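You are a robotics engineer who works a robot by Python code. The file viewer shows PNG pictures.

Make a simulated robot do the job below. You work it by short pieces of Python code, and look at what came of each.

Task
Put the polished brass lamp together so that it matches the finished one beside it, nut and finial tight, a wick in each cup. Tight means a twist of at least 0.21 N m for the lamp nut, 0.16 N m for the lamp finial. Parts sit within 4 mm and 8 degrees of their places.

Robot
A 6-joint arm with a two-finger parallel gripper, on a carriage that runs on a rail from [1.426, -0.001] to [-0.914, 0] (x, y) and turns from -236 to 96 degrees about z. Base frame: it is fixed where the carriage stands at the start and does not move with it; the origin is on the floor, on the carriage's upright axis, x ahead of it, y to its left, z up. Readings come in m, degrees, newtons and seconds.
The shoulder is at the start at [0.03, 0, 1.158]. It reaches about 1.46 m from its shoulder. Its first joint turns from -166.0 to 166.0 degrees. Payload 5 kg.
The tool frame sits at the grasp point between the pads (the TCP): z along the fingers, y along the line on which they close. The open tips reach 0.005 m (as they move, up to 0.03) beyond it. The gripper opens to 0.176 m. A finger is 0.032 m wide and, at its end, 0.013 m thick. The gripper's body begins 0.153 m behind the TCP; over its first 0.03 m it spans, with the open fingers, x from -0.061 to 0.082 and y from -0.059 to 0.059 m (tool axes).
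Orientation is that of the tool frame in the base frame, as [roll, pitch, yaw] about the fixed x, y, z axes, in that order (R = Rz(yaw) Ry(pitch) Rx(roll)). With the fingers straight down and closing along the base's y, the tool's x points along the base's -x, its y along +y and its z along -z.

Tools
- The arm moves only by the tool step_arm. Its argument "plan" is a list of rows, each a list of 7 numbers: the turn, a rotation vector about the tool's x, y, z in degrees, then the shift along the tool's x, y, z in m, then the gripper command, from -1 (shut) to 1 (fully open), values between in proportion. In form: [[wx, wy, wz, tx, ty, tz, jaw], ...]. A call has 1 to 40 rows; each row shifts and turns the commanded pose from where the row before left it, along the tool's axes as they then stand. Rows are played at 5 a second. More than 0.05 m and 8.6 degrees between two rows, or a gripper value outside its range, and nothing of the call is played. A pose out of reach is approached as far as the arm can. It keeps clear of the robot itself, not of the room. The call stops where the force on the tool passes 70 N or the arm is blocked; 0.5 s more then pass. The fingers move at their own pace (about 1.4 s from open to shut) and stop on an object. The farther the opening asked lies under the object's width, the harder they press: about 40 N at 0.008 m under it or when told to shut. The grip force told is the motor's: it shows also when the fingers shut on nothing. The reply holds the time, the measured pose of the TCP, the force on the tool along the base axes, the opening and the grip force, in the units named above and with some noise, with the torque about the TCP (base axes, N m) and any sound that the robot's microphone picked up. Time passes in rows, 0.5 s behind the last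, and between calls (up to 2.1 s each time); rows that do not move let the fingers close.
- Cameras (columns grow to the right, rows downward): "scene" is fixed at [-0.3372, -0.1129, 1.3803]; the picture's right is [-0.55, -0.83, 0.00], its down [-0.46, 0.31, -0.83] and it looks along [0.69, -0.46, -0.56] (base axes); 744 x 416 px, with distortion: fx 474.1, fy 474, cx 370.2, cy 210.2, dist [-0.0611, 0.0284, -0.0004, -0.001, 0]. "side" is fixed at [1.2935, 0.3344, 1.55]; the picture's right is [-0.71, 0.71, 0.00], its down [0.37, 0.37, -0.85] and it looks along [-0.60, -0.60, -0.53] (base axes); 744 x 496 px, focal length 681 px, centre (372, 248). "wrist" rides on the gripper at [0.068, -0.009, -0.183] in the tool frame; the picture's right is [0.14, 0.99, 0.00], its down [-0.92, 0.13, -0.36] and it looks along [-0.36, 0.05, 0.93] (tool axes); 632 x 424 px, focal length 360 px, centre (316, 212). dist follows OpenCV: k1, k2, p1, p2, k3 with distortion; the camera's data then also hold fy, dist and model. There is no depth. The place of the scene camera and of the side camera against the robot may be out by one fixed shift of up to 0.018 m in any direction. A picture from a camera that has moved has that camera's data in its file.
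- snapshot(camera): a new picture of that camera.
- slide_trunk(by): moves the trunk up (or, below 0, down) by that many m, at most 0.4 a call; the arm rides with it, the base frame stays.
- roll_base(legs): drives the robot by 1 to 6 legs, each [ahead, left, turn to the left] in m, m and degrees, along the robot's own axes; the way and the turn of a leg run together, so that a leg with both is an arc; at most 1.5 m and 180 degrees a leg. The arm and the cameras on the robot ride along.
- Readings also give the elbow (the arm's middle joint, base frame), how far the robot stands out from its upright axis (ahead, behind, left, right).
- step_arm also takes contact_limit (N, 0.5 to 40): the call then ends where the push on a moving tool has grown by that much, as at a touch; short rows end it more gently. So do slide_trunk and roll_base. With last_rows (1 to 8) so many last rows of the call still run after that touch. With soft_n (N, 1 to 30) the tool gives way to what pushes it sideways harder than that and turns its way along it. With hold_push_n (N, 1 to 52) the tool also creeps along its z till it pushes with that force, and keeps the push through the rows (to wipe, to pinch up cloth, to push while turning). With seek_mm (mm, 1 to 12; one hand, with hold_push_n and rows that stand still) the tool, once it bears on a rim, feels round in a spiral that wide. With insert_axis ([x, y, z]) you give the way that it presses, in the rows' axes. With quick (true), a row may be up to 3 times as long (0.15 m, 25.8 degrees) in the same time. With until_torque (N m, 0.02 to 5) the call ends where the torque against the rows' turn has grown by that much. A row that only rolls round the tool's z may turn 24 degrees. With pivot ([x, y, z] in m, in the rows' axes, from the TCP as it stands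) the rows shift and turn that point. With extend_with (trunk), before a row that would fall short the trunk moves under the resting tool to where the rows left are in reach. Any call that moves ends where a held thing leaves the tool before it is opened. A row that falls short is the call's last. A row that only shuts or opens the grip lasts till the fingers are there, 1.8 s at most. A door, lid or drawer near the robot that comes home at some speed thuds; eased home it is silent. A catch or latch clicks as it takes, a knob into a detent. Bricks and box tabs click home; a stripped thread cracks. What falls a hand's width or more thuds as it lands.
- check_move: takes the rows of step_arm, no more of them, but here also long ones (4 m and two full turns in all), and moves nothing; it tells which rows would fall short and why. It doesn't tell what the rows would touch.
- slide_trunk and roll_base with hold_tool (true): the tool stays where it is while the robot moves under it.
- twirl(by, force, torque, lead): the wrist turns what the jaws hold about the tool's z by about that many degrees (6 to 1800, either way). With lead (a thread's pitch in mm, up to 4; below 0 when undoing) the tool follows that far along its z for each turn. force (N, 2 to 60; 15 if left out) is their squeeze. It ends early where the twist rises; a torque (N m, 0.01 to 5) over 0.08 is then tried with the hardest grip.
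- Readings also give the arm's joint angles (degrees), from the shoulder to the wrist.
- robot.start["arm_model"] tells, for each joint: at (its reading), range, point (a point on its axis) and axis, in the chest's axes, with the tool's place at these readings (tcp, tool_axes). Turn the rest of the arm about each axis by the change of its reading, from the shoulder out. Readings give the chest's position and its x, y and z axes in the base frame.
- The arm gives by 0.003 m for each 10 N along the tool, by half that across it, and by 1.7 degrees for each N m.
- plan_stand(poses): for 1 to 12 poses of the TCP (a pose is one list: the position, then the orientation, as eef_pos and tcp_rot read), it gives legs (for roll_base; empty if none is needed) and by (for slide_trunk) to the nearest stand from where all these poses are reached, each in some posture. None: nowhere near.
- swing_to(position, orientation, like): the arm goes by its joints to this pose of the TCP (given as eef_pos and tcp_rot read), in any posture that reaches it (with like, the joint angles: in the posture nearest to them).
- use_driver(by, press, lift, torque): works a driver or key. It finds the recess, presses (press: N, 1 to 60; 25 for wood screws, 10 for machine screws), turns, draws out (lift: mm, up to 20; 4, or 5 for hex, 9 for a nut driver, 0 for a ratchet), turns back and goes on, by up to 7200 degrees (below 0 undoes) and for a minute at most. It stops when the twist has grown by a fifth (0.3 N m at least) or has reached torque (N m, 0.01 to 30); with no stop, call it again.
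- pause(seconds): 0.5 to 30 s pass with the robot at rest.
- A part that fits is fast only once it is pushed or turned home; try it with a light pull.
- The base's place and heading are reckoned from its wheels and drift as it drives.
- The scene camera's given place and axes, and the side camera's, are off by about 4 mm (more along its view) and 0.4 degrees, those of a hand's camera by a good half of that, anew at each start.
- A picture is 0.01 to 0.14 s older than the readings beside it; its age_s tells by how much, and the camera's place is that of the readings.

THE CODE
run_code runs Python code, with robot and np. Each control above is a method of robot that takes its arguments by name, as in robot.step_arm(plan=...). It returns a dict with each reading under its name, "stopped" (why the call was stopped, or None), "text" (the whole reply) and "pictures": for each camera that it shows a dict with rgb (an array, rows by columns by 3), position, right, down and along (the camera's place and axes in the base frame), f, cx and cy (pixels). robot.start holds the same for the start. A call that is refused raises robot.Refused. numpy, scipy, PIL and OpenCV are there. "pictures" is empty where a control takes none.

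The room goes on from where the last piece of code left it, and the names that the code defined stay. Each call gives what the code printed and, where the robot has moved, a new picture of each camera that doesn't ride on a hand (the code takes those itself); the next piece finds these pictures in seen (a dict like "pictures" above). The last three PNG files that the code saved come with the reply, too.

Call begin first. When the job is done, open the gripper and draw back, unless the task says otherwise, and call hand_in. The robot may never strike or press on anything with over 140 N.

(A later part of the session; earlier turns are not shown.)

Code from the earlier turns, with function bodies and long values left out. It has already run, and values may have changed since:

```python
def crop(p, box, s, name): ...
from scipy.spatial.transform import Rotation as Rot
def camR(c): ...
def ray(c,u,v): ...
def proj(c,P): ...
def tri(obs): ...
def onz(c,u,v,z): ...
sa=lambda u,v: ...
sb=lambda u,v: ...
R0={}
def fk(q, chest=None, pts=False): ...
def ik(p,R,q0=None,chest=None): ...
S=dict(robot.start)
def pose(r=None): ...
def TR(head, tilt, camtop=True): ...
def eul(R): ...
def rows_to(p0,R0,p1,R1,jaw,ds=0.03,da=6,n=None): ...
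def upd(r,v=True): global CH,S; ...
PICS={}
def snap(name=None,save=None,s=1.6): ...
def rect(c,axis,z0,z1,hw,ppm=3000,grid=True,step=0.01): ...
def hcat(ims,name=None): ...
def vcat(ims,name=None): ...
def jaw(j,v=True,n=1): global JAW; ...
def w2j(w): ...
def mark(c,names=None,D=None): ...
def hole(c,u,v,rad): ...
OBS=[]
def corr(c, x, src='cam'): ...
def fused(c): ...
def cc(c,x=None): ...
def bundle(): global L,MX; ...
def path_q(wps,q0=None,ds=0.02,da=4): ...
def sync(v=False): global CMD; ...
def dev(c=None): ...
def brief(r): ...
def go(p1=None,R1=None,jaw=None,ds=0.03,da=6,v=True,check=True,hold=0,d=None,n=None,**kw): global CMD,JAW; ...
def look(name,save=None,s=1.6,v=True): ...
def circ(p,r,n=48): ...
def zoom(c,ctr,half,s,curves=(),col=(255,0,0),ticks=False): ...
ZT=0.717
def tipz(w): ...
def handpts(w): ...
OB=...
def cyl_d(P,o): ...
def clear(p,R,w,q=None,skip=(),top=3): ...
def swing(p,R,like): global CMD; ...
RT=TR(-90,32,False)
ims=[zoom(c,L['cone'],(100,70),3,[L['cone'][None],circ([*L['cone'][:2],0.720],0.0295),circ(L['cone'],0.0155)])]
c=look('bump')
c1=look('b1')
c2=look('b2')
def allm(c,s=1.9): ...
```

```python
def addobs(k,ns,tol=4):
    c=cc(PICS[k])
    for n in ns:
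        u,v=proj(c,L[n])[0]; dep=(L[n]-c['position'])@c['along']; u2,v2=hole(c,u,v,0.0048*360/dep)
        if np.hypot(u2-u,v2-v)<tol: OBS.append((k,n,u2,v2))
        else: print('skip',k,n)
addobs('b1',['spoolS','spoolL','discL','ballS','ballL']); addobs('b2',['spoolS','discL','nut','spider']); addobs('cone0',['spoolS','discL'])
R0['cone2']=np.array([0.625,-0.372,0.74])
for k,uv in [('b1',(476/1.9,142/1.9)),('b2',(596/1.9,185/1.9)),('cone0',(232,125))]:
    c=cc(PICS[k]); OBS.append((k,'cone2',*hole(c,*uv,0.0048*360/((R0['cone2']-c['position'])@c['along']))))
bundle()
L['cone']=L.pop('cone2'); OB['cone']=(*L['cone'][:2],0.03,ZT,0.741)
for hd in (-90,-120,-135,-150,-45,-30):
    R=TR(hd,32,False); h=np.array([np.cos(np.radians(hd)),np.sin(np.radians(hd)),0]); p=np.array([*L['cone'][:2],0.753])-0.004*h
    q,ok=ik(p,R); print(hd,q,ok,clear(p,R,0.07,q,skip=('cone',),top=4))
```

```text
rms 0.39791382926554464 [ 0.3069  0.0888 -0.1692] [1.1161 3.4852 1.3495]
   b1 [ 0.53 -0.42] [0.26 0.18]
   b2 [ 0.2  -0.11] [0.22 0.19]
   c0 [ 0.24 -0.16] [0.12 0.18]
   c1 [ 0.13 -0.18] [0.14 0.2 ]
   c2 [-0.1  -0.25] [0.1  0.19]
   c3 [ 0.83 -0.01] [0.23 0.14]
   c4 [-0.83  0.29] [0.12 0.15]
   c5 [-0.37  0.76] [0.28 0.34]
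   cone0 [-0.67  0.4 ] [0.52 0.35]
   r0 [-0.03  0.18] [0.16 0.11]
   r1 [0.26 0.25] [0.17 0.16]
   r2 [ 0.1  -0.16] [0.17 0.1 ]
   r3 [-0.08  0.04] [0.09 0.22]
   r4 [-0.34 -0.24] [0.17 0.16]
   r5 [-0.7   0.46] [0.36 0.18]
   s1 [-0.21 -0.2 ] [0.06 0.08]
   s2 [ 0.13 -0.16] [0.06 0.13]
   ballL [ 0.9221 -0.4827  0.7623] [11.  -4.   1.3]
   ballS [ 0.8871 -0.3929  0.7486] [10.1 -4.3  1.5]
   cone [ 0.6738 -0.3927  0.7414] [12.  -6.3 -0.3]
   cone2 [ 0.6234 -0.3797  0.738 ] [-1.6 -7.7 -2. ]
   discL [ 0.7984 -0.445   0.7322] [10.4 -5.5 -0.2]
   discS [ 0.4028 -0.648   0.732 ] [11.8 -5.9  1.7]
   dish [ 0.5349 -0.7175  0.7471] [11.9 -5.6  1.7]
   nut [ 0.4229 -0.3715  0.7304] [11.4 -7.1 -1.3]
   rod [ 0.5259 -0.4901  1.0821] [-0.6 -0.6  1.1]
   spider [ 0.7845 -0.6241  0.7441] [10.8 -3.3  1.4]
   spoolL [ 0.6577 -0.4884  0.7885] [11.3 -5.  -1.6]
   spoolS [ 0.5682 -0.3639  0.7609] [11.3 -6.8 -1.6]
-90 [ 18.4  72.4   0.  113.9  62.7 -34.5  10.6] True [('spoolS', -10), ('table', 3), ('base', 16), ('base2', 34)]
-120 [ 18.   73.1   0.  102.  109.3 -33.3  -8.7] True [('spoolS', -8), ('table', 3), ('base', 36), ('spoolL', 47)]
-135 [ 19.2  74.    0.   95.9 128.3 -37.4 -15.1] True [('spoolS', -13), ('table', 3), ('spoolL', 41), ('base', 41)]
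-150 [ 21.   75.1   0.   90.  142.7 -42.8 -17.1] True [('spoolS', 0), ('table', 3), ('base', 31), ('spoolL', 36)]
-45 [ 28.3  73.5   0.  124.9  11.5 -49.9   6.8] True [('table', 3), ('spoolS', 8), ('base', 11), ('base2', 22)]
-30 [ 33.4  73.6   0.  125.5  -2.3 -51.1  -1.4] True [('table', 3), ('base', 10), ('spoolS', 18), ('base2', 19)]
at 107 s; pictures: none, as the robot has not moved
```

```python
ZT=0.7185
def hv(hd): return np.array([np.cos(np.radians(hd)),np.sin(np.radians(hd)),0])
def locate(c,P,r=0.0048):
    u,v=proj(c,P)[0]; dep=(P-c['position'])@c['along']; u2,v2=hole(c,u,v,r*360/dep); return onz(c,u2,v2,P[2])
L['cone'][2]=0.7414
ps=[locate(cc(PICS[k]),L['cone']) for k in ('b1','b2','cone0')]; print(ps); L['cone']=np.mean(ps,0); OB['cone']=(*L['cone'][:2],0.03,ZT,0.742)
for hd in (-35,-25,-15,0):
    R=TR(hd,32,False); p=np.array([*L['cone'][:2],0.7535])-0.004*hv(hd)
    q,ok=ik(p,R); print(hd,q,ok,clear(p,R,0.07,q,skip=('cone',),top=4))
hd=-25; R=TR(hd,32,False); pg=np.array([*L['cone'][:2],0.7535])-0.004*hv(hd)
_=path_q([CMD,([0.64,-0.37,0.88],TR(-70,32,False)),([*pg[:2],0.86],R)])
go([0.64,-0.37,0.88],TR(-70,32,False),v=False); go([*pg[:2],0.86],R,jaw=w2j(0.07),v=False,hold=2); look('cone2a')
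go([*pg[:2],0.81],ds=0.012,hold=3); c=look('cone2b')
print(locate(c,L['cone'])-L['cone'])
def cmod(p): return [p[None],circ(p-[0,0,0.021],0.0295),circ(p,0.0155)]
zoom(c,(316,212),(316,212),1.9,cmod(L['cone'])).save('a.png')
```

```text
[array([ 0.6239, -0.3778,  0.7414]), array([ 0.624 , -0.3777,  0.7414]), array([ 0.6247, -0.3765,  0.7414])]
-35 [ 31.4  73.6   0.  125.6   2.5 -51.2   1.5] True [('table', 2), ('base', 11), ('spoolS', 13), ('base2', 23)]
-25 [ 34.8  73.5   0.  125.4  -6.7 -50.8  -4.1] True [('table', 2), ('base', 11), ('spoolS', 20), ('base2', 20)]
-15 [ 38.1  73.4   0.  124.5 -16.  -48.9  -9.2] True [('table', 2), ('base', 12), ('base2', 20), ('spoolS', 27)]
0 [ 42.3  72.9   0.  121.6 -31.  -43.8 -14.1] True [('table', 2), ('base', 18), ('spoolS', 18), ('base2', 24)]
  wp [ 0.64 -0.37  0.88] [ 20.3  60.5   0.  125.1  43.7 -35.9   7.3] True min|q6| 27.3
  wp [ 0.6206 -0.3757  0.86  ] [ 34.8  63.    0.  131.5  -7.2 -46.3  -3.4] True min|q6| 37.2
   eef-cmd [-1.3  0.1 -1.7] [-0.36 -0.17  0.04] fused-cmd [-1.2  0.3 -1.5] [-0.27 -0.18  0.13] q [35.0, 63.4, 0.0, 131.5, -7.3, -47.0, -3.7]
t 113.2 p [0.6202, -0.3761, 0.8097] rot [-179.9, 32.2, 155.2] F [0.1, -0.4, -0.1] T [-0.02, -0.02, 0.01] open 0.0703 grip 0.1 stop None
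   > mean force: [0.08, 0.04, -0.33]
   > stops so far: 1, the hardest at 94 N
   eef-cmd [-0.4 -0.4 -0.3] [-0.16 -0.15  0.15] fused-cmd [-0.3 -0.4 -0.2] [-0.21 -0.15  0.19] q [35.0, 68.3, 0.0, 128.9, -7.0, -49.3, -4.1]
[-0.0004 -0.0004  0.    ]
at 113 s; pictures: scene, side, a.png
```

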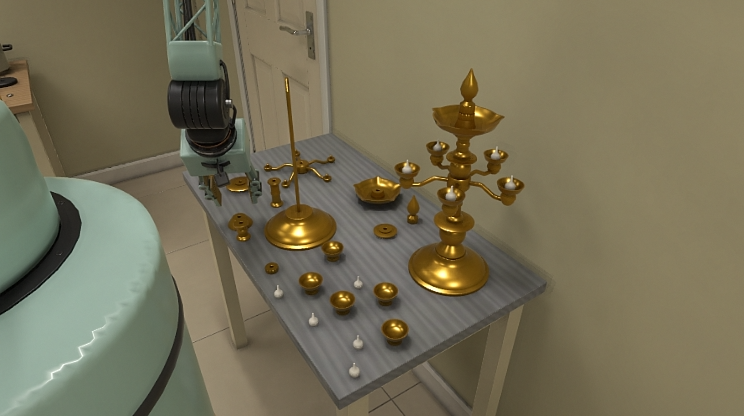

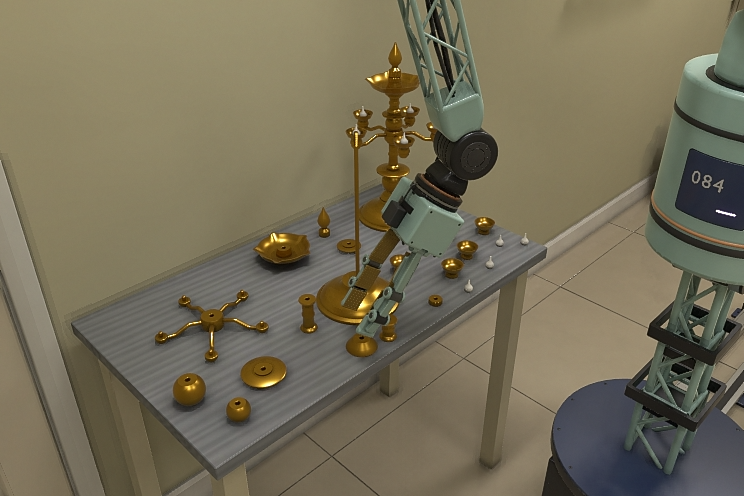

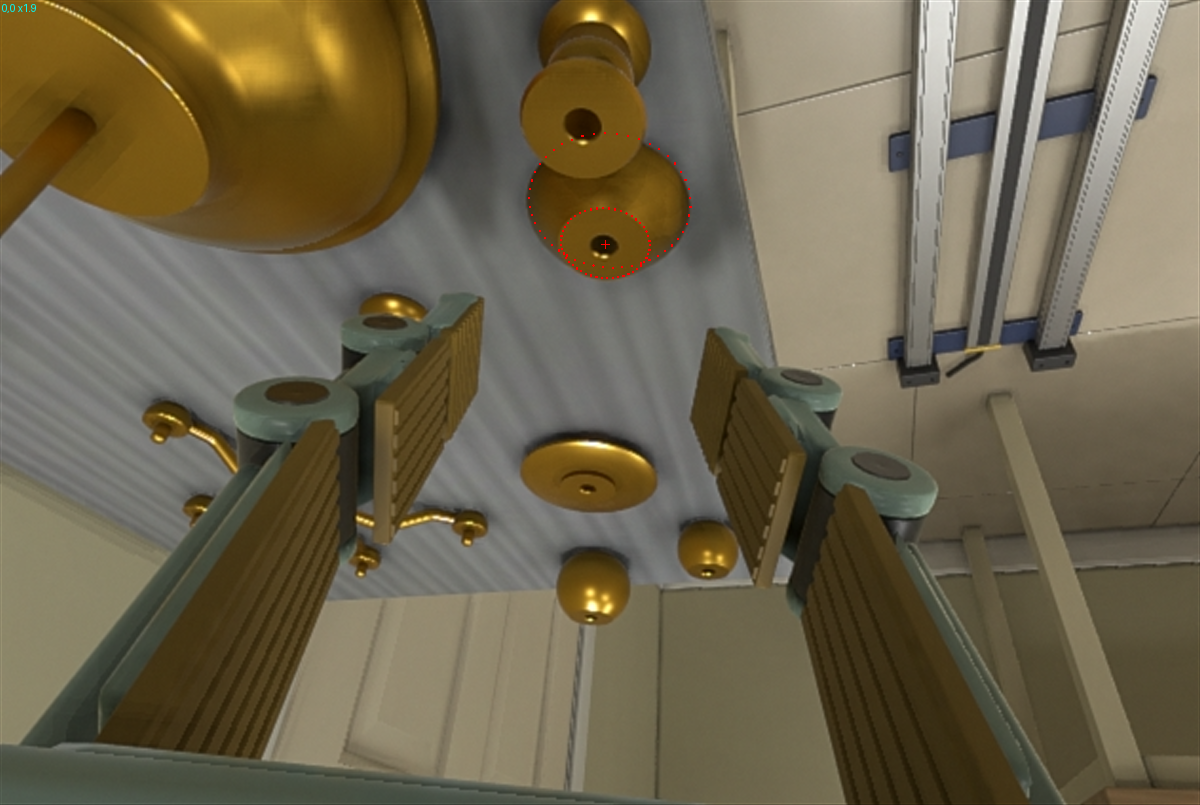

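```python
r=go([*pg[:2],0.760],ds=0.004,contact_limit=4,hold=2); c=look('cone3')
ims=[zoom(c,L['cone'],(110,70),2.8,cmod(L['cone']))]
if not r['stopped'] and np.linalg.norm(locate(c,L['cone'])-L['cone'])<0.003:
    r=go([*pg[:2],0.748],ds=0.0006,contact_limit=3); c=look('cone4'); print(CMD[0])
    ims.append(zoom(c,L['cone'],(110,70),2.8,cmod(L['cone'])))
hcat(ims,'a.png')
```

```text
t 116.4 p [0.6209, -0.3765, 0.7583] rot [-179.9, 32.2, 155.2] F [0.1, -0.1, 1.1] T [-0.03, -0.04, -0.01] open 0.0703 grip 0.1 stop None
   > mean force: [0.06, -0.11, 0.23]
   > stops so far: 1, the hardest at 94 N
   eef-cmd [ 0.3 -0.8 -1.7] [-0.16 -0.15  0.15] fused-cmd [ 0.1 -0.8 -1.2] [-0.18 -0.12  0.13] q [35.0, 73.3, 0.0, 125.7, -6.8, -51.1, -4.4]
t 119.5 p [0.6207, -0.3764, 0.7532] rot [-179.9, 32.2, 155.2] F [-0.2, -0.2, 0.6] T [0.03, 0.01, -0.02] open 0.0703 grip 0.1 stop stopped in row 13: the force on the tool changed by as much as was asked; the commanded pose now lies on the row's line, as far along as the tool got
   > stops so far: 1, the hardest at 94 N
   > stopped in row 13: the force on the tool changed by as much as was asked; the commanded pose now lies on the row's line, as far along as the tool got
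   eef-cmd [-0.3  0.2 -0.5] [-0.01  0.03  0.07] fused-cmd [0. 0. 0.] [0. 0. 0.] q [35.0, 73.7, 0.0, 125.4, -6.9, -51.1, -4.3]
[ 0.621  -0.3766  0.7537]
at 120 s; pictures: scene, side, a.png
```

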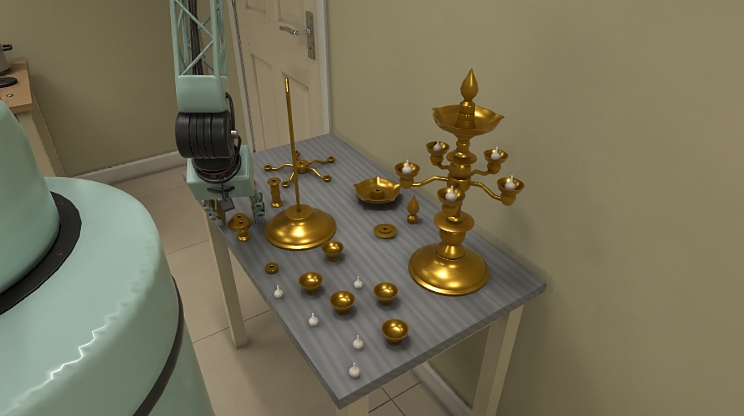

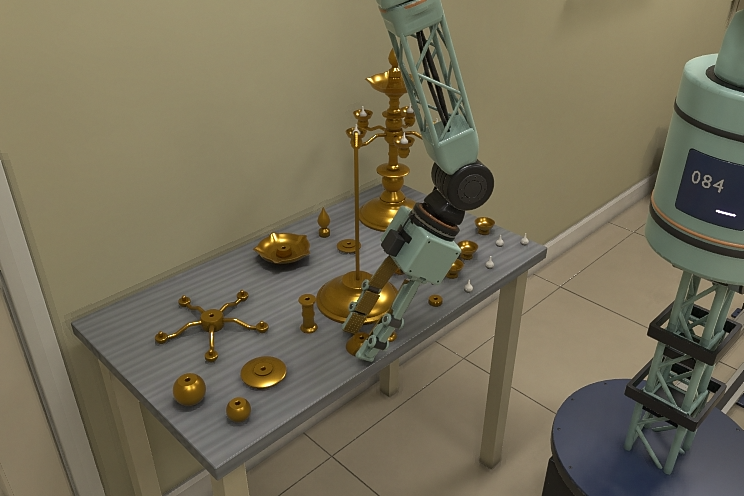

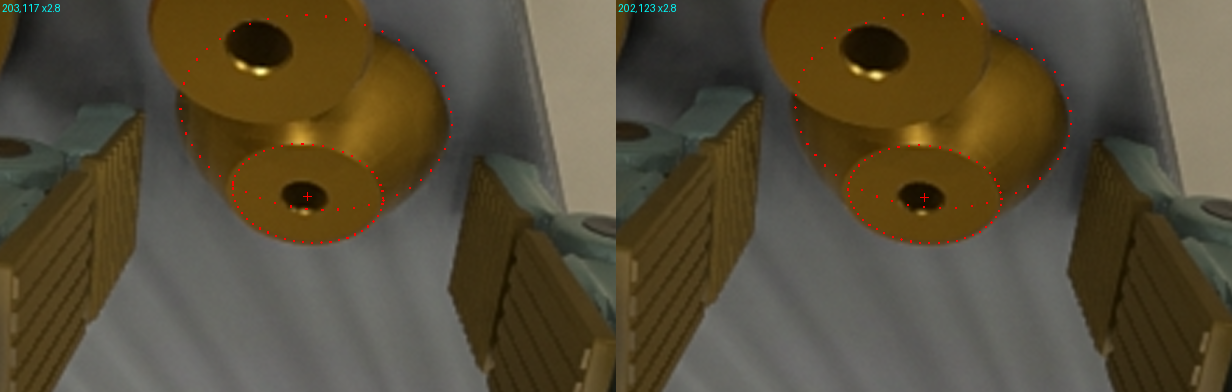

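```python
go(d=[0,0,0.0008],v=False); jaw(w2j(0.063),n=2); jaw(w2j(0.051),n=3); c=look('cone5')
ims=[zoom(c,L['cone'],(110,70),2.8,cmod(L['cone']))]
print(locate(c,L['cone'])-L['cone'])
pt=c['fR'].T@(L['cone']-c['fp'])
go(d=[0,0,0.006],ds=0.002,hold=3); c=look('cone6'); P=c['fp']+c['fR']@pt
ims.append(zoom(c,P,(110,70),2.8,cmod(P)))
hcat(ims,'a.png')
```

```text
t 120.6 p [0.6206, -0.3762, 0.7535] rot [-179.9, 32.2, 155.2] F [-0.5, 0.3, -0.5] T [0.01, 0.02, -0.02] open 0.0631 grip 0.0 stop None
   > mean force: [0.15, -0.02, 0.43]
   > stops so far: 1, the hardest at 94 N
t 121.6 p [0.6206, -0.376, 0.7536] rot [-179.9, 32.2, 155.2] F [0.6, 0.5, 0.2] T [-0.01, -0.01, -0.02] open 0.0588 grip 35.0 stop None
   > mean force: [0.38, 0.19, 0.21]
   > stops so far: 1, the hardest at 94 N
   eef-cmd [-0.4  0.6 -0.9] [-0.01  0.03  0.07] fused-cmd [-0.1  0.4 -0.4] [-0.    0.   -0.01] q [35.0, 73.7, 0.0, 125.4, -6.8, -51.2, -4.3]
[-0.0003 -0.0002  0.    ]
t 123.1 p [0.6216, -0.3761, 0.7609] rot [-179.9, 32.2, 155.2] F [0.3, -0.2, -3.3] T [-0.02, 0.03, 0.0] open 0.0588 grip 34.6 stop None
   > mean force: [0.45, -0.17, -3.2]
   > stops so far: 1, the hardest at 94 N
   eef-cmd [0.6 0.5 0.4] [-0.01  0.03  0.07] fused-cmd [0.8 0.4 0.3] [0.02 0.03 0.03] q [35.0, 73.1, 0.0, 125.7, -6.9, -50.8, -4.3]
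at 123 s; pictures: scene, side, a.png
```

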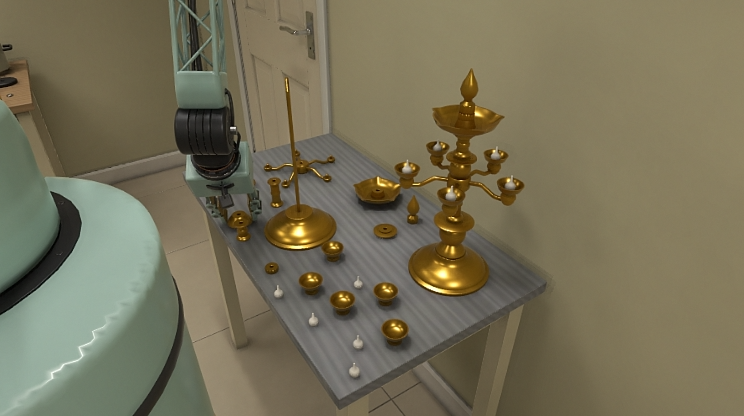

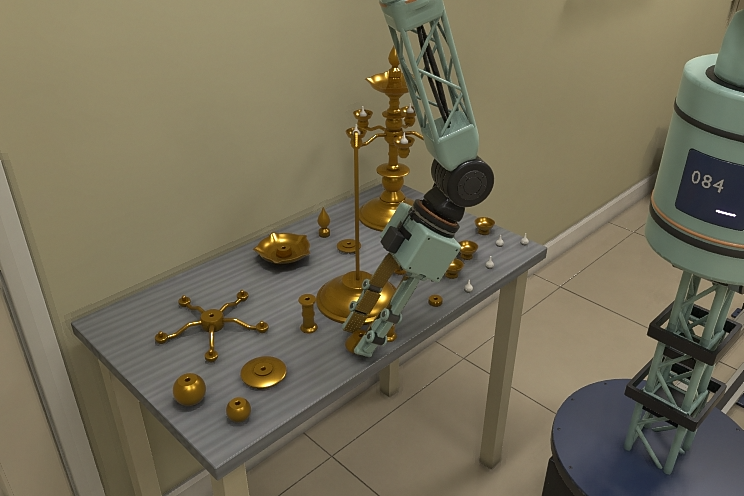

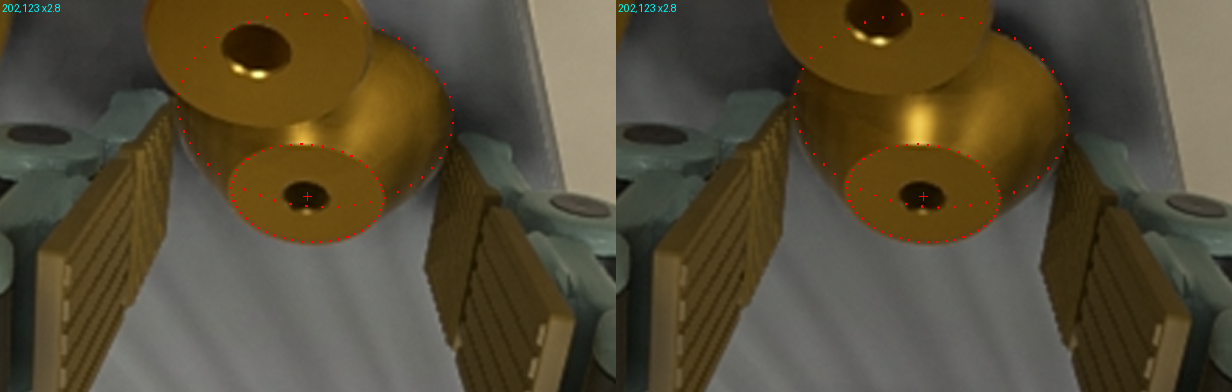

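```python
def intool(c,pt):
    P=c['fp']+c['fR']@pt; return (locate(c,P)-P)*1000
upd(robot.pause(seconds=10)); c=look('t',v=False); print(intool(c,pt))
for i in range(2):
    go(d=[0,0,0.015],n=1,v=False); go(d=[0,0,-0.015],n=1,v=False)
c=look('t',v=False); print(intool(c,pt),S['opening'],S['grip_force'])
P=c['fp']+c['fR']@pt
zoom(c,P,(110,70),3.5,cmod(P)).save('a.png')
```

```text
t 133.1 p [0.6215, -0.376, 0.7608] rot [-179.9, 32.2, 155.2] F [-0.4, 0.3, -4.0] T [0.02, 0.02, 0.01] open 0.0588 grip 34.7 stop None
   > mean force: [-0.04, -0.01, -3.31]
   > stops so far: 1, the hardest at 94 N
[-0.2406 -0.2254  0.    ]
[-0.2369 -0.212   0.    ] 0.0588 34.9
at 136 s; pictures: scene, side, a.png
```

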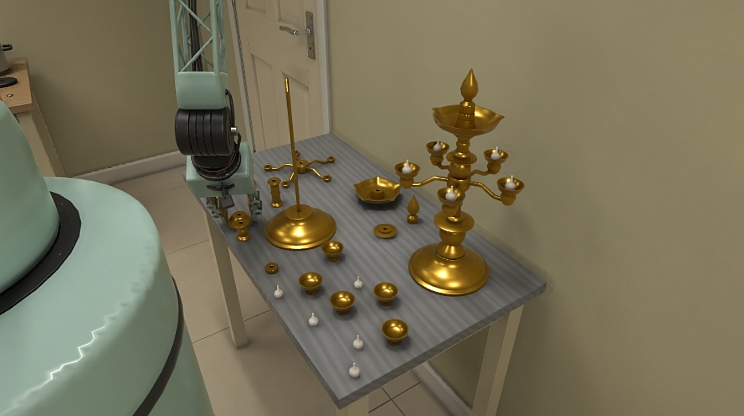

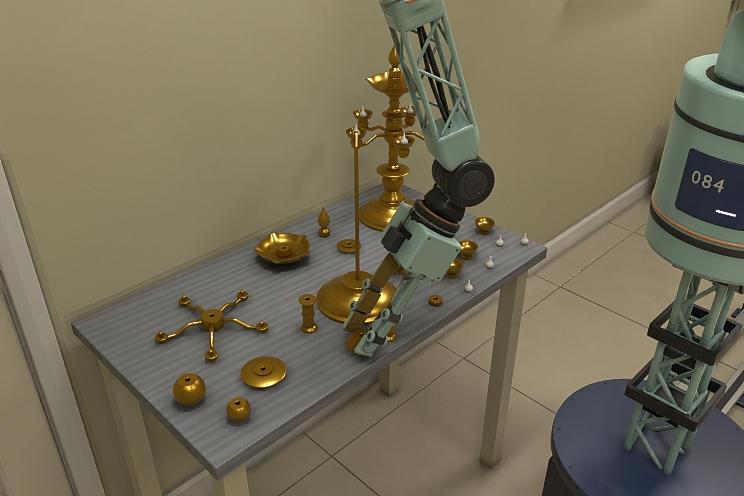

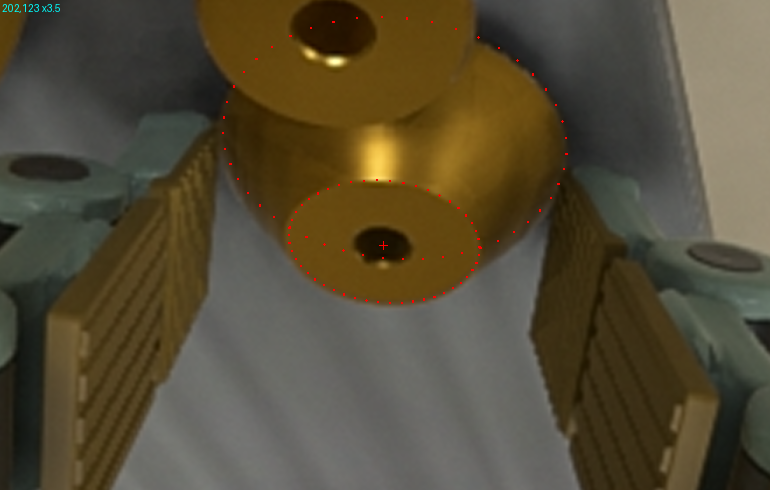

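```python
def setheld(c,P,h):
    global HP,HU,HH
    HP=c['fR'].T@(P-c['fp']); HU=c['fR'].T@np.array([0,0,1.]); HH=h
c=cc(PICS['cone5']); setheld(c,locate(c,L['cone']),0.0229); print(HP,HU)
def bottom(p,R): return p+R@(HP-HU*HH)
def level(hd):
    # tool orientation near TR(hd,..) with the held part's axis upright
    t=np.degrees(np.arccos(-HU[2])); R=TR(hd,t,False); a=R@HU; ax=np.cross(a,[0,0,1.])
    return Rot.from_rotvec(ax).as_matrix()@R
def tcp_for(B,R): return np.array(B)-R@(HP-HU*HH)
ROD=L['rod'].copy()
RL=level(-90); ph=tcp_for(ROD+[0,0,0.045],RL); print(ph)
_=path_q([CMD,([0.621,-0.376,0.86],CMD[1]),([0.63,-0.38,0.92],RL),([0.63,-0.38,ph[2]],RL),(ph,RL)])
go([0.621,-0.376,0.86],ds=0.012,v=False); go([0.63,-0.38,0.92],RL,da=4,v=False); go([0.63,-0.38,ph[2]],ds=0.02,v=False); go(ph,ds=0.015,hold=4)
c=look('h1')
def rodview(c,extra=(),s=4):
    P=c['fp']+c['fR']@HP
    return zoom(c,(ROD+P)/2,(70,80),s,[P[None],circ(P,0.0046,16),ROD[None],circ(ROD,0.0032,16),circ(ROD-[0,0,0.03],0.004,16),circ(ROD-[0,0,0.06],0.004,16),*extra])
rodview(c,cmod(c['fp']+c['fR']@HP),6).save('a.png'); print(bottom(c['fp'],c['fR'])-ROD, intool(c,HP))
```

```text
[0.004  0.0001 0.0126] [-0.5331 -0.0011 -0.846 ]
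[ 0.5258 -0.4868  1.1627]
  wp [ 0.621 -0.376  0.86 ] [ 34.9  63.1   0.  131.5  -7.2 -46.6  -3.5] True min|q6| 46.6
  wp [ 0.63 -0.38  0.92] [ 18.5  57.1   0.  120.6  75.2 -31.5  -4.3] True min|q6| 31.5
  wp [ 0.63   -0.38    1.1627] [ 18.5  35.    0.  122.1 108.9 -32.3 -43.6] True min|q6| 30.4
  wp [ 0.5258 -0.4868  1.1627] [ 31.8  32.9   0.  128.3  90.8 -27.  -37.2] True min|q6| 27.0
t 147.3 p [0.5259, -0.4843, 1.1634] rot [-179.8, 32.6, 89.9] F [-0.3, -0.2, -4.3] T [0.04, 0.01, 0.03] open 0.0588 grip 34.7 stop None
   > mean force: [-0.29, 0.01, -3.1]
   > stops so far: 1, the hardest at 94 N
   eef-cmd [0.1 2.5 0.7] [-0.38  0.11 -0.21] fused-cmd [-0.   2.5  0.4] [-0.32  0.13 -0.12] q [31.6, 33.1, 0.0, 128.6, 90.1, -27.4, -36.1]
[-0.0001  0.0023  0.0454] [-0.0625 -0.048   0.    ]
at 147 s; pictures: scene, side, a.png
```

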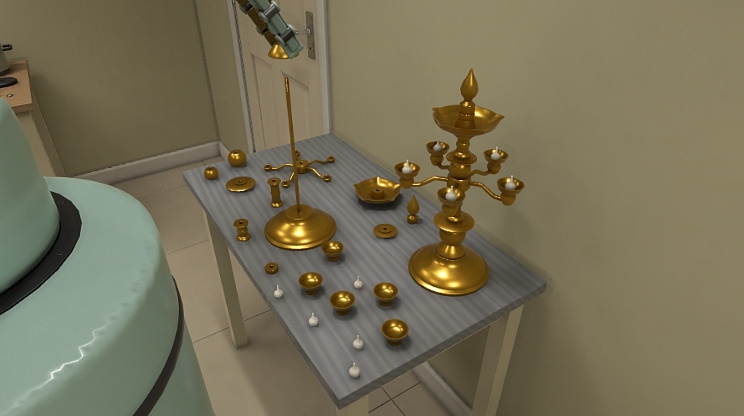

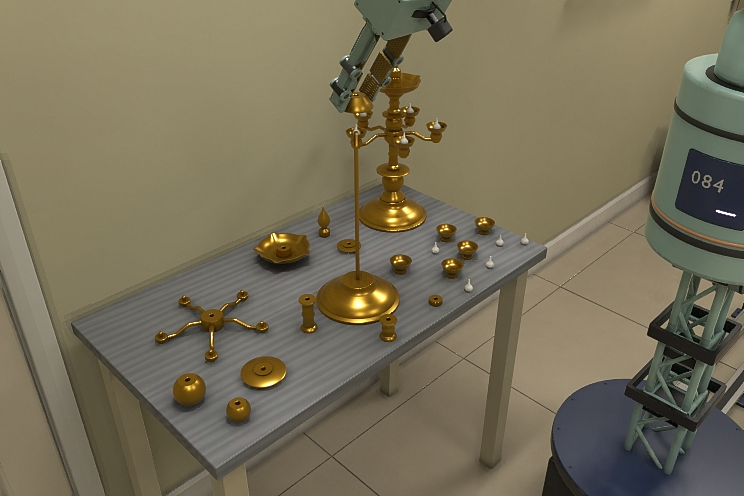

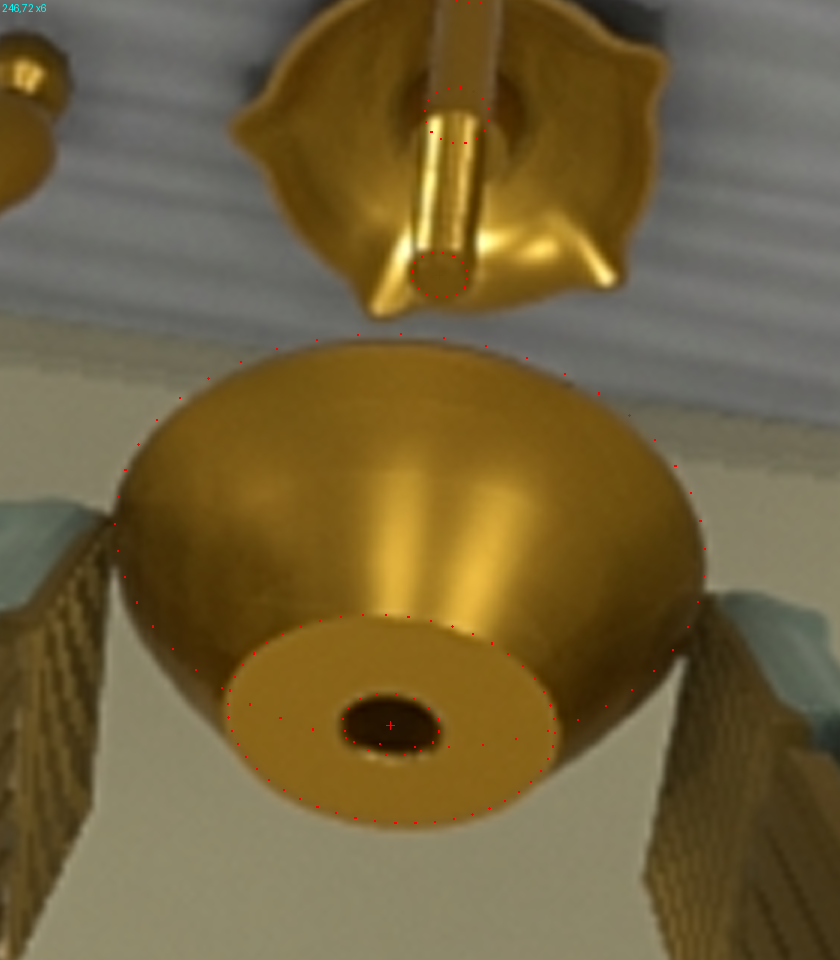

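```python
HP=HP+CMD[1].T@(hv(-90)*0.0005)
def align(B,tol=0.00035,n=4,v=True,useZ=True):
    for i in range(n):
        c=look('t',v=False); e=np.array(B)-bottom(c['fp'],c['fR'])
        if v: print('  align err',(e*1000).round(2))
        if np.linalg.norm(e[:2])<tol and (abs(e[2])<0.001 or not useZ): break
        if i==n-1: break
        if not useZ: e[2]=0
        go(d=e*0.9,v=False,hold=2,check=False)
    return c
go(d=[0,-0.0015,-0.04],ds=0.008,hold=2,v=False)
c=align(ROD+[0,0,0.004]); ims=[rodview(c)]
F0=np.array(robot.pause(seconds=1.5)['mean force']); print(F0)
r=go(d=[0,0,-0.016],ds=0.001,contact_limit=2.5,hold=3); c=look('h2'); print((bottom(c['fp'],c['fR'])-ROD)*1000,intool(c,HP))
ims.append(rodview(c)); hcat(ims,'a.png')
```

```text
align err [-0.12  0.7  -2.23]
  align err [-0.55  0.55  1.67]
  align err [0.29 0.21 0.37]
  align err [0.22 0.22 0.32]
[ 0.1   0.07 -3.46]
t 156.8 p [0.5262, -0.4861, 1.1062] rot [-179.8, 32.4, 90.1] F [0.1, 0.7, -3.9] T [0.07, -0.03, 0.02] open 0.0588 grip 34.8 stop None
   > mean force: [0.06, 0.1, -3.11]
   > stops so far: 1, the hardest at 94 N
   eef-cmd [ 0.8  0.9 -0.4] [-0.18  0.11 -0.01] fused-cmd [ 0.3  0.5 -0.5] [-0.24  0.07 -0.06] q [31.7, 38.4, 0.0, 129.2, 78.7, -27.9, -23.4]
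[ -0.0491  -0.3281 -11.703 ] [-0.0802  0.4204  0.    ]
at 157 s; pictures: scene, side, a.png
```

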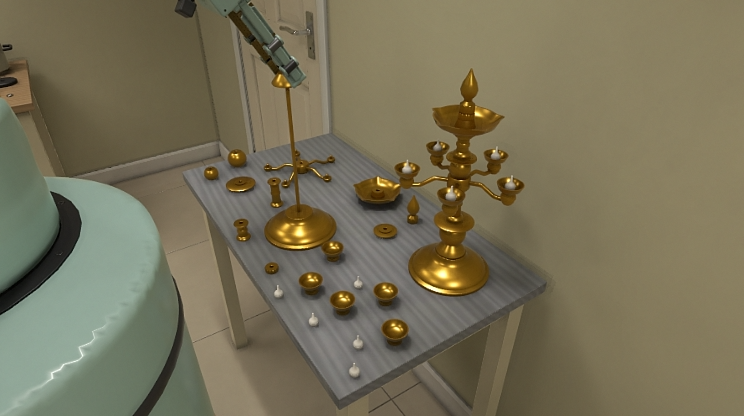

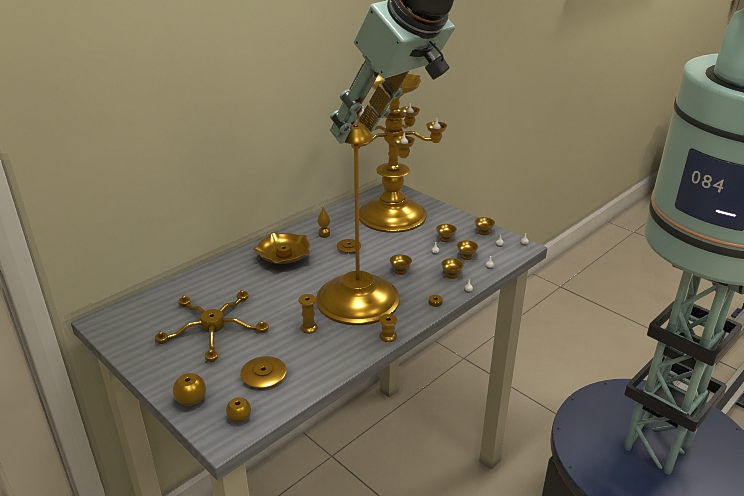

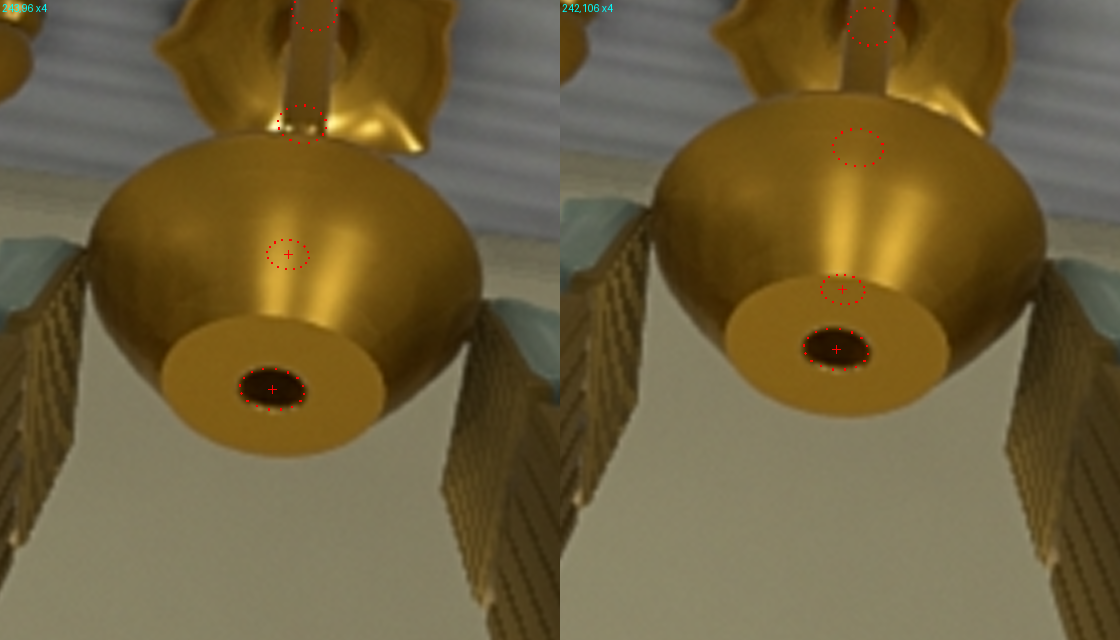

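```python
def mforce(r):
    return np.array(r['mean force'] if 'mean force' in r else r['contact_force'])
def slide(zb,F0,step=0.03,lim=3.5,v=True):
    # lower the held part until its underside is 4 mm above zb
    fails=0
    for i in range(30):
        c=look('t',v=False); b=bottom(c['fp'],c['fR']); left=b[2]-(zb+0.004)
        if left<0.0012: return True
        F=mforce(S)-F0; e=ROD[:2]-b[:2]
        dxy=0.4*e*(np.linalg.norm(F[:2])<0.8)+np.clip(F[:2]*0.00025,-0.001,0.001)*(np.linalg.norm(F[:2])>=0.8)
        r=go(d=[*dxy,-min(step,left)],ds=0.004,contact_limit=lim,hold=3,v=False,check=False)
        if r['stopped']: upd(robot.pause(seconds=1),False); fails+=1
        if v: print('  z %.4f e %s F %s T %s open %s'%(b[2],(e*1000).round(1),(mforce(S)-F0).round(1),S['wrist_torque'],S['opening']))
        if fails>=3: return False
ok=slide(0.768,F0); print(ok)
c=look('h3'); print(bottom(c['fp'],c['fR']))
zoom(c,(316,212),(316,212),1.9,cmod(c['fp']+c['fR']@HP)).save('a.png')
```

```text
z 1.0704 e [0.  0.3] F [-0.2 -0.1 -0. ] T [0.04, 0.0, 0.0] open 0.0588
  z 1.0397 e [-1.4  0.8] F [0.2 0.4 0.1] T [0.05, -0.01, -0.03] open 0.0588
  z 1.0107 e [0.2 1.3] F [ 0.2 -0.2  0.2] T [0.03, 0.03, -0.01] open 0.0588
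  z 0.9805 e [-0.5  0.1] F [ 0.2  0.2 -0.2] T [-0.01, 0.03, 0.02] open 0.0588
  z 0.9500 e [0.2 0. ] F [-0.2  0.4 -0.3] T [0.03, -0.02, 0.01] open 0.0588
  z 0.9196 e [-0.6  0.5] F [ 0.2 -0.2 -0. ] T [0.01, 0.01, -0.01] open 0.0588
  z 0.8903 e [ 0.5 -0.5] F [0.5 0.  0.3] T [0.03, -0.02, 0.0] open 0.0588
  z 0.8586 e [-0.1  0.7] F [-0.4 -0.4 -0.1] T [0.01, 0.02, 0.0] open 0.0588
  z 0.8304 e [-0.1  0.4] F [ 0.3  0.4 -0.1] T [0.01, 0.0, -0.01] open 0.0588
  z 0.7990 e [0.5 1.5] F [0.4 0.4 0.2] T [0.01, 0.01, 0.03] open 0.0588
True
   eef-cmd [ 0.8 -2.2 -1.2] [-0.08 -0.15 -0.05] fused-cmd [ 0.2 -1.7 -1.2] [-0.06 -0.14 -0.04] q [32.0, 67.6, 0.0, 122.0, 47.0, -38.2, 13.5]
[ 0.5253 -0.4904  0.7727]
at 181 s; pictures: scene, side, a.png
```

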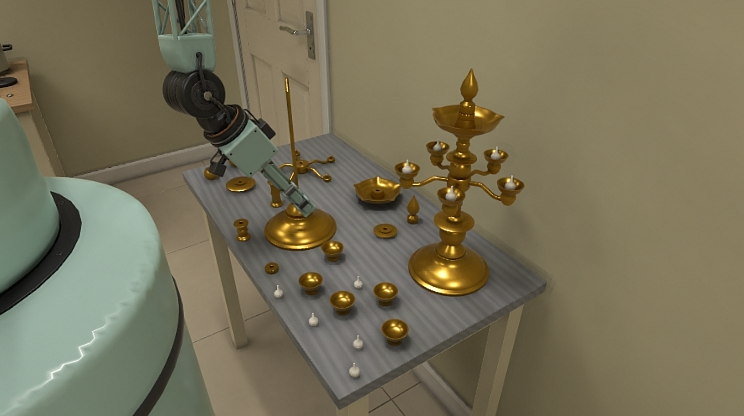

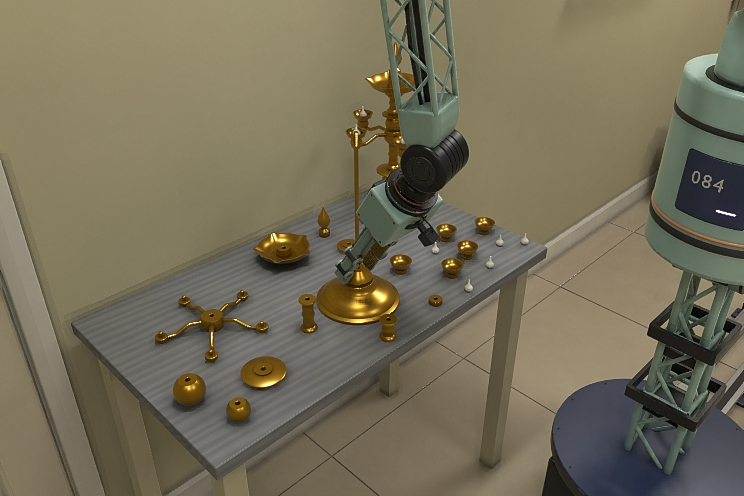

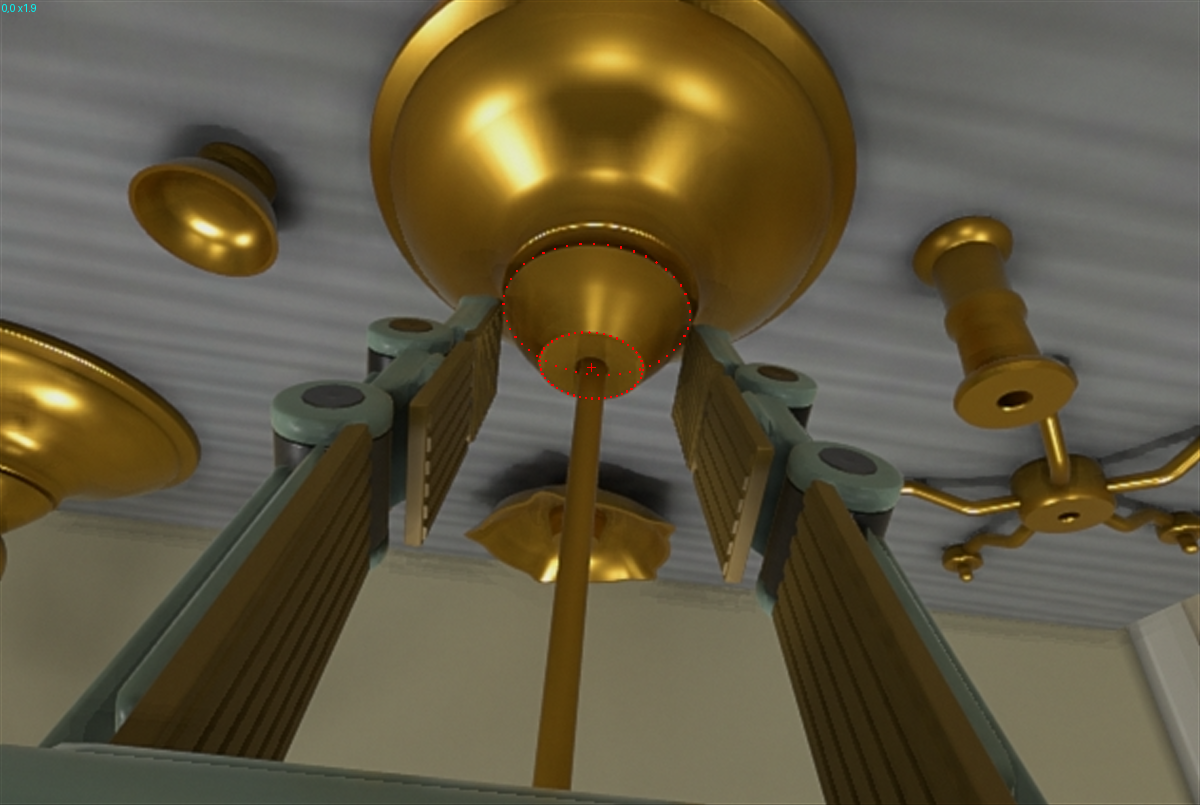

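```python
def seat(lim=3,maxd=0.012):
    r=go(d=[0,0,-maxd],ds=0.0006,contact_limit=lim,v=False,check=False); upd(robot.pause(seconds=1)); c=look('seat',v=False); b=bottom(c['fp'],c['fR'])
    print('seat',b,'stopped' if r['stopped'] else 'NO CONTACT'); return b
def back(dist=0.09,up=0.0):
    go(d=-CMD[1][:,2]*dist+[0,0,up],ds=0.015,v=False,contact_limit=8)
b=seat(); ZB={'cone':b[2]}
jaw(w2j(0.085),n=3); c=look('t',v=False); back(0.10)
c=look('after_cone'); im1=rect(c,ROD,0.74,0.83,0.05,5000)
del OB['cone']; OB['st']=(*ROD[:2],0.03,ZT,0.792)
def grasp_pose(n,hd,ahead,z): return np.array([*L[n][:2],z])-ahead*hv(hd),TR(hd,32,False)
pg,R=grasp_pose('ballL',-85,0.010,0.758); print(ik(pg,R),clear(pg,R,0.07,skip=('ballL',)))
go([0.62,-0.38,0.92],v=False); go([*pg[:2],0.86],R,jaw=w2j(0.07),v=False,ds=0.025); go([*pg[:2],0.82],ds=0.012,hold=3,v=False)
c=look('bl0'); print(locate(c,L['ballL'])-L['ballL'])
hcat([im1,zoom(c,L['ballL'],(100,70),3.2,[L['ballL'][None],circ(L['ballL'],0.0125)])],'a.png')
```

```text
t 183.1 p [0.5254, -0.4862, 0.8048] rot [179.9, 32.4, 89.9] F [0.3, -0.4, -3.1] T [-0.03, 0.02, 0.0] open 0.0588 grip 34.7 stop stopped in row 9: the force on the tool changed by as much as was asked; the commanded pose now lies on the row's line, as far along as the tool got
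   > stops so far: 1, the hardest at 94 N
   > stopped in row 9: the force on the tool changed by as much as was asked; the commanded pose now lies on the row's line, as far along as the tool got
t 184.1 p [0.5255, -0.4862, 0.8048] rot [179.9, 32.4, 89.9] F [0.0, 0.3, -2.9] T [0.04, 0.01, 0.0] open 0.0588 grip 34.8 stop None
   > mean force: [0.02, -0.13, -3.16]
   > stops so far: 1, the hardest at 94 N
seat [ 0.5253 -0.4902  0.7691] stopped
t 185.3 p [0.5255, -0.4862, 0.8048] rot [179.9, 32.4, 89.9] F [0.4, 0.4, 0.3] T [0.01, 0.01, 0.0] open 0.0848 grip 0.0 stop None
   > mean force: [-0.27, 0.16, -0.5]
   > stops so far: 1, the hardest at 94 N
   eef-cmd [ 0.8  0.4 -0.2] [-0.12 -0.08  0.08] fused-cmd [ 0.9  0.1 -0. ] [-0.04 -0.09  0.02] q [27.2, 59.9, 0.0, 128.9, 51.8, -37.1, 13.3]
(array([ 18.7,  80. ,   0. ,  69.5, 117. , -33. , -58.5]), np.True_) [('table', 6), ('discL', 29), ('spider', 34)]
   eef-cmd [-0.3  0.1 -2.6] [-0.22  0.24  0.04] fused-cmd [-1.1  1.2 -2. ] [-0.16  0.2   0.  ] q [18.6, 75.4, 0.0, 73.1, 118.3, -33.8, -60.3]
[-0.0004 -0.0001  0.    ]
at 196 s; pictures: scene, side, a.png
```

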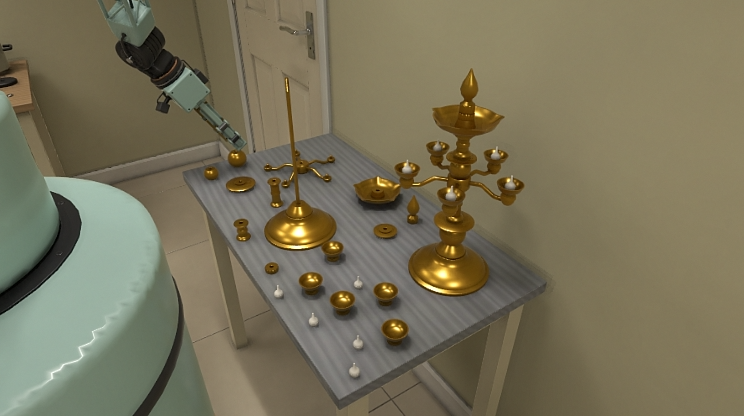

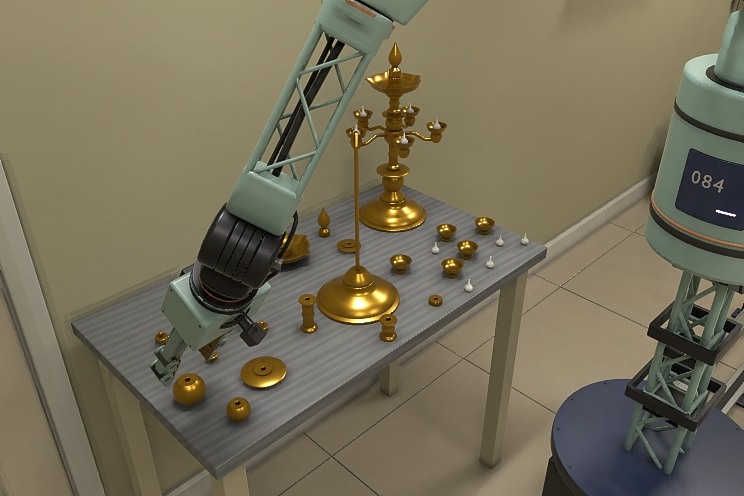

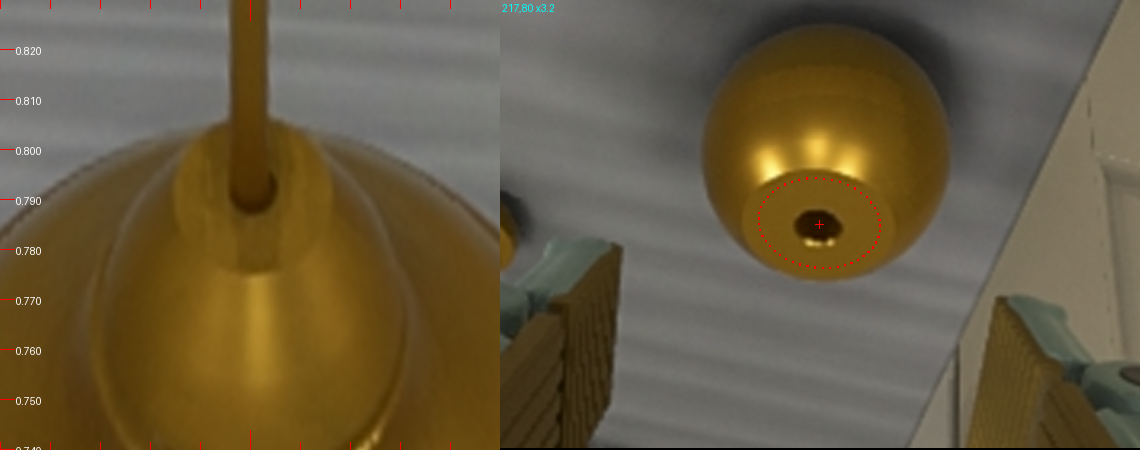

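```python
def goto_f(p,tol=0.0006,n=2,**kw):
    for i in range(n):
        c=look('t',v=False); e=np.array(p)-c['fp']
        if np.linalg.norm(e)<tol: break
        go(d=e*0.9,v=False,hold=1,check=False,**kw)
def descend(pg,lim=4):
    r=go(pg+[0,0,0.003],ds=0.004,contact_limit=lim,hold=2,v=False); assert not r['stopped']
    c=look('t',v=False); e=pg-c['fp']
    r=go(d=e,ds=0.001,contact_limit=lim,hold=2,v=False); c=look('t',v=False); print('at',(c['fp']-pg)*1000); return c
def grip(w,pre=0.005,under=0.009):
    jaw(w2j(w+pre),n=2,v=False); jaw(w2j(w-under),n=4)
def bias(c,P): 
    d=P-c['position']; d[2]=0; return d/np.linalg.norm(d)*0.0005
c=descend(pg); grip(0.051); c=look('bl1'); P=locate(c,L['ballL']); print(P-L['ballL']); P=P+bias(c,P); setheld(c,P,P[2]-ZT); print(HP,HU,HH)
def bmod(P): return [P[None],circ(P,0.0155),circ(P,0.0046,16)]
ims=[zoom(c,P,(70,70),4,bmod(P))]
go(d=[0,0,0.01],ds=0.003,hold=2); print(intool(look('t',v=False),HP))
def carry(hd=-90,via=(0.65,-0.42),gap=0.045):
    global RL
    RL=level(hd); ph=tcp_for(ROD+[0,0,gap],RL); p=CMD[0]
    go([*p[:2],0.90],ds=0.02,v=False); go([*via,ph[2]],RL,ds=0.025,da=4,v=False); go(ph,ds=0.015,hold=3)
    c=look('h1'); print('off',(bottom(c['fp'],c['fR'])-ROD)*1000,'in tool',intool(c,HP)); return c
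c=carry(); ims.append(rodview(c,bmod(c['fp']+c['fR']@HP))); hcat(ims,'a.png')
```

```text
at [0.7715 0.61   2.2586]
t 202.5 p [0.9223, -0.4718, 0.76] rot [-179.7, 32.3, 95.1] F [-2.4, 0.1, 0.3] T [0.01, -0.04, -0.02] open 0.0525 grip 39.8 stop None
   > mean force: [-0.12, -0.24, 0.32]
   > stops so far: 1, the hardest at 94 N
   eef-cmd [ 1.3  0.6 -0.8] [-0.32  0.23 -0.06] fused-cmd [ 0.8  0.1 -0.4] [-0.23  0.22 -0.08] q [18.6, 80.0, 0.0, 69.4, 116.9, -33.3, -58.6]
[ 0.0004 -0.0009  0.    ]
[-0.0111 -0.0003  0.0047] [-0.533  -0.0042 -0.8461] 0.043769627111836074
t 203.9 p [0.9218, -0.4728, 0.7683] rot [-179.6, 32.1, 95.2] F [-1.2, 0.5, -6.1] T [0.07, 0.01, 0.0] open 0.0525 grip 39.1 stop None
   > mean force: [-0.07, 0.23, -6.1]
   > stops so far: 1, the hardest at 94 N
[0.001  0.5129 0.    ]
t 212.1 p [0.5279, -0.4761, 1.171] rot [-179.2, 32.5, 90.1] F [-0.3, -0.1, -5.6] T [0.06, 0.02, 0.02] open 0.0525 grip 39.9 stop None
   > mean force: [-0.89, -0.12, -6.07]
   > stops so far: 1, the hardest at 94 N
   eef-cmd [1.7 2.1 2.1] [-0.29  0.43 -0.33] fused-cmd [1.6 1.9 1.6] [-0.25  0.37 -0.24] q [30.7, 32.2, 0.0, 128.5, 93.7, -27.9, -39.2]
off [ 1.3002  1.6716 46.6738] in tool [0.0827 0.43   0.    ]
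at 212 s; pictures: scene, side, a.png
```

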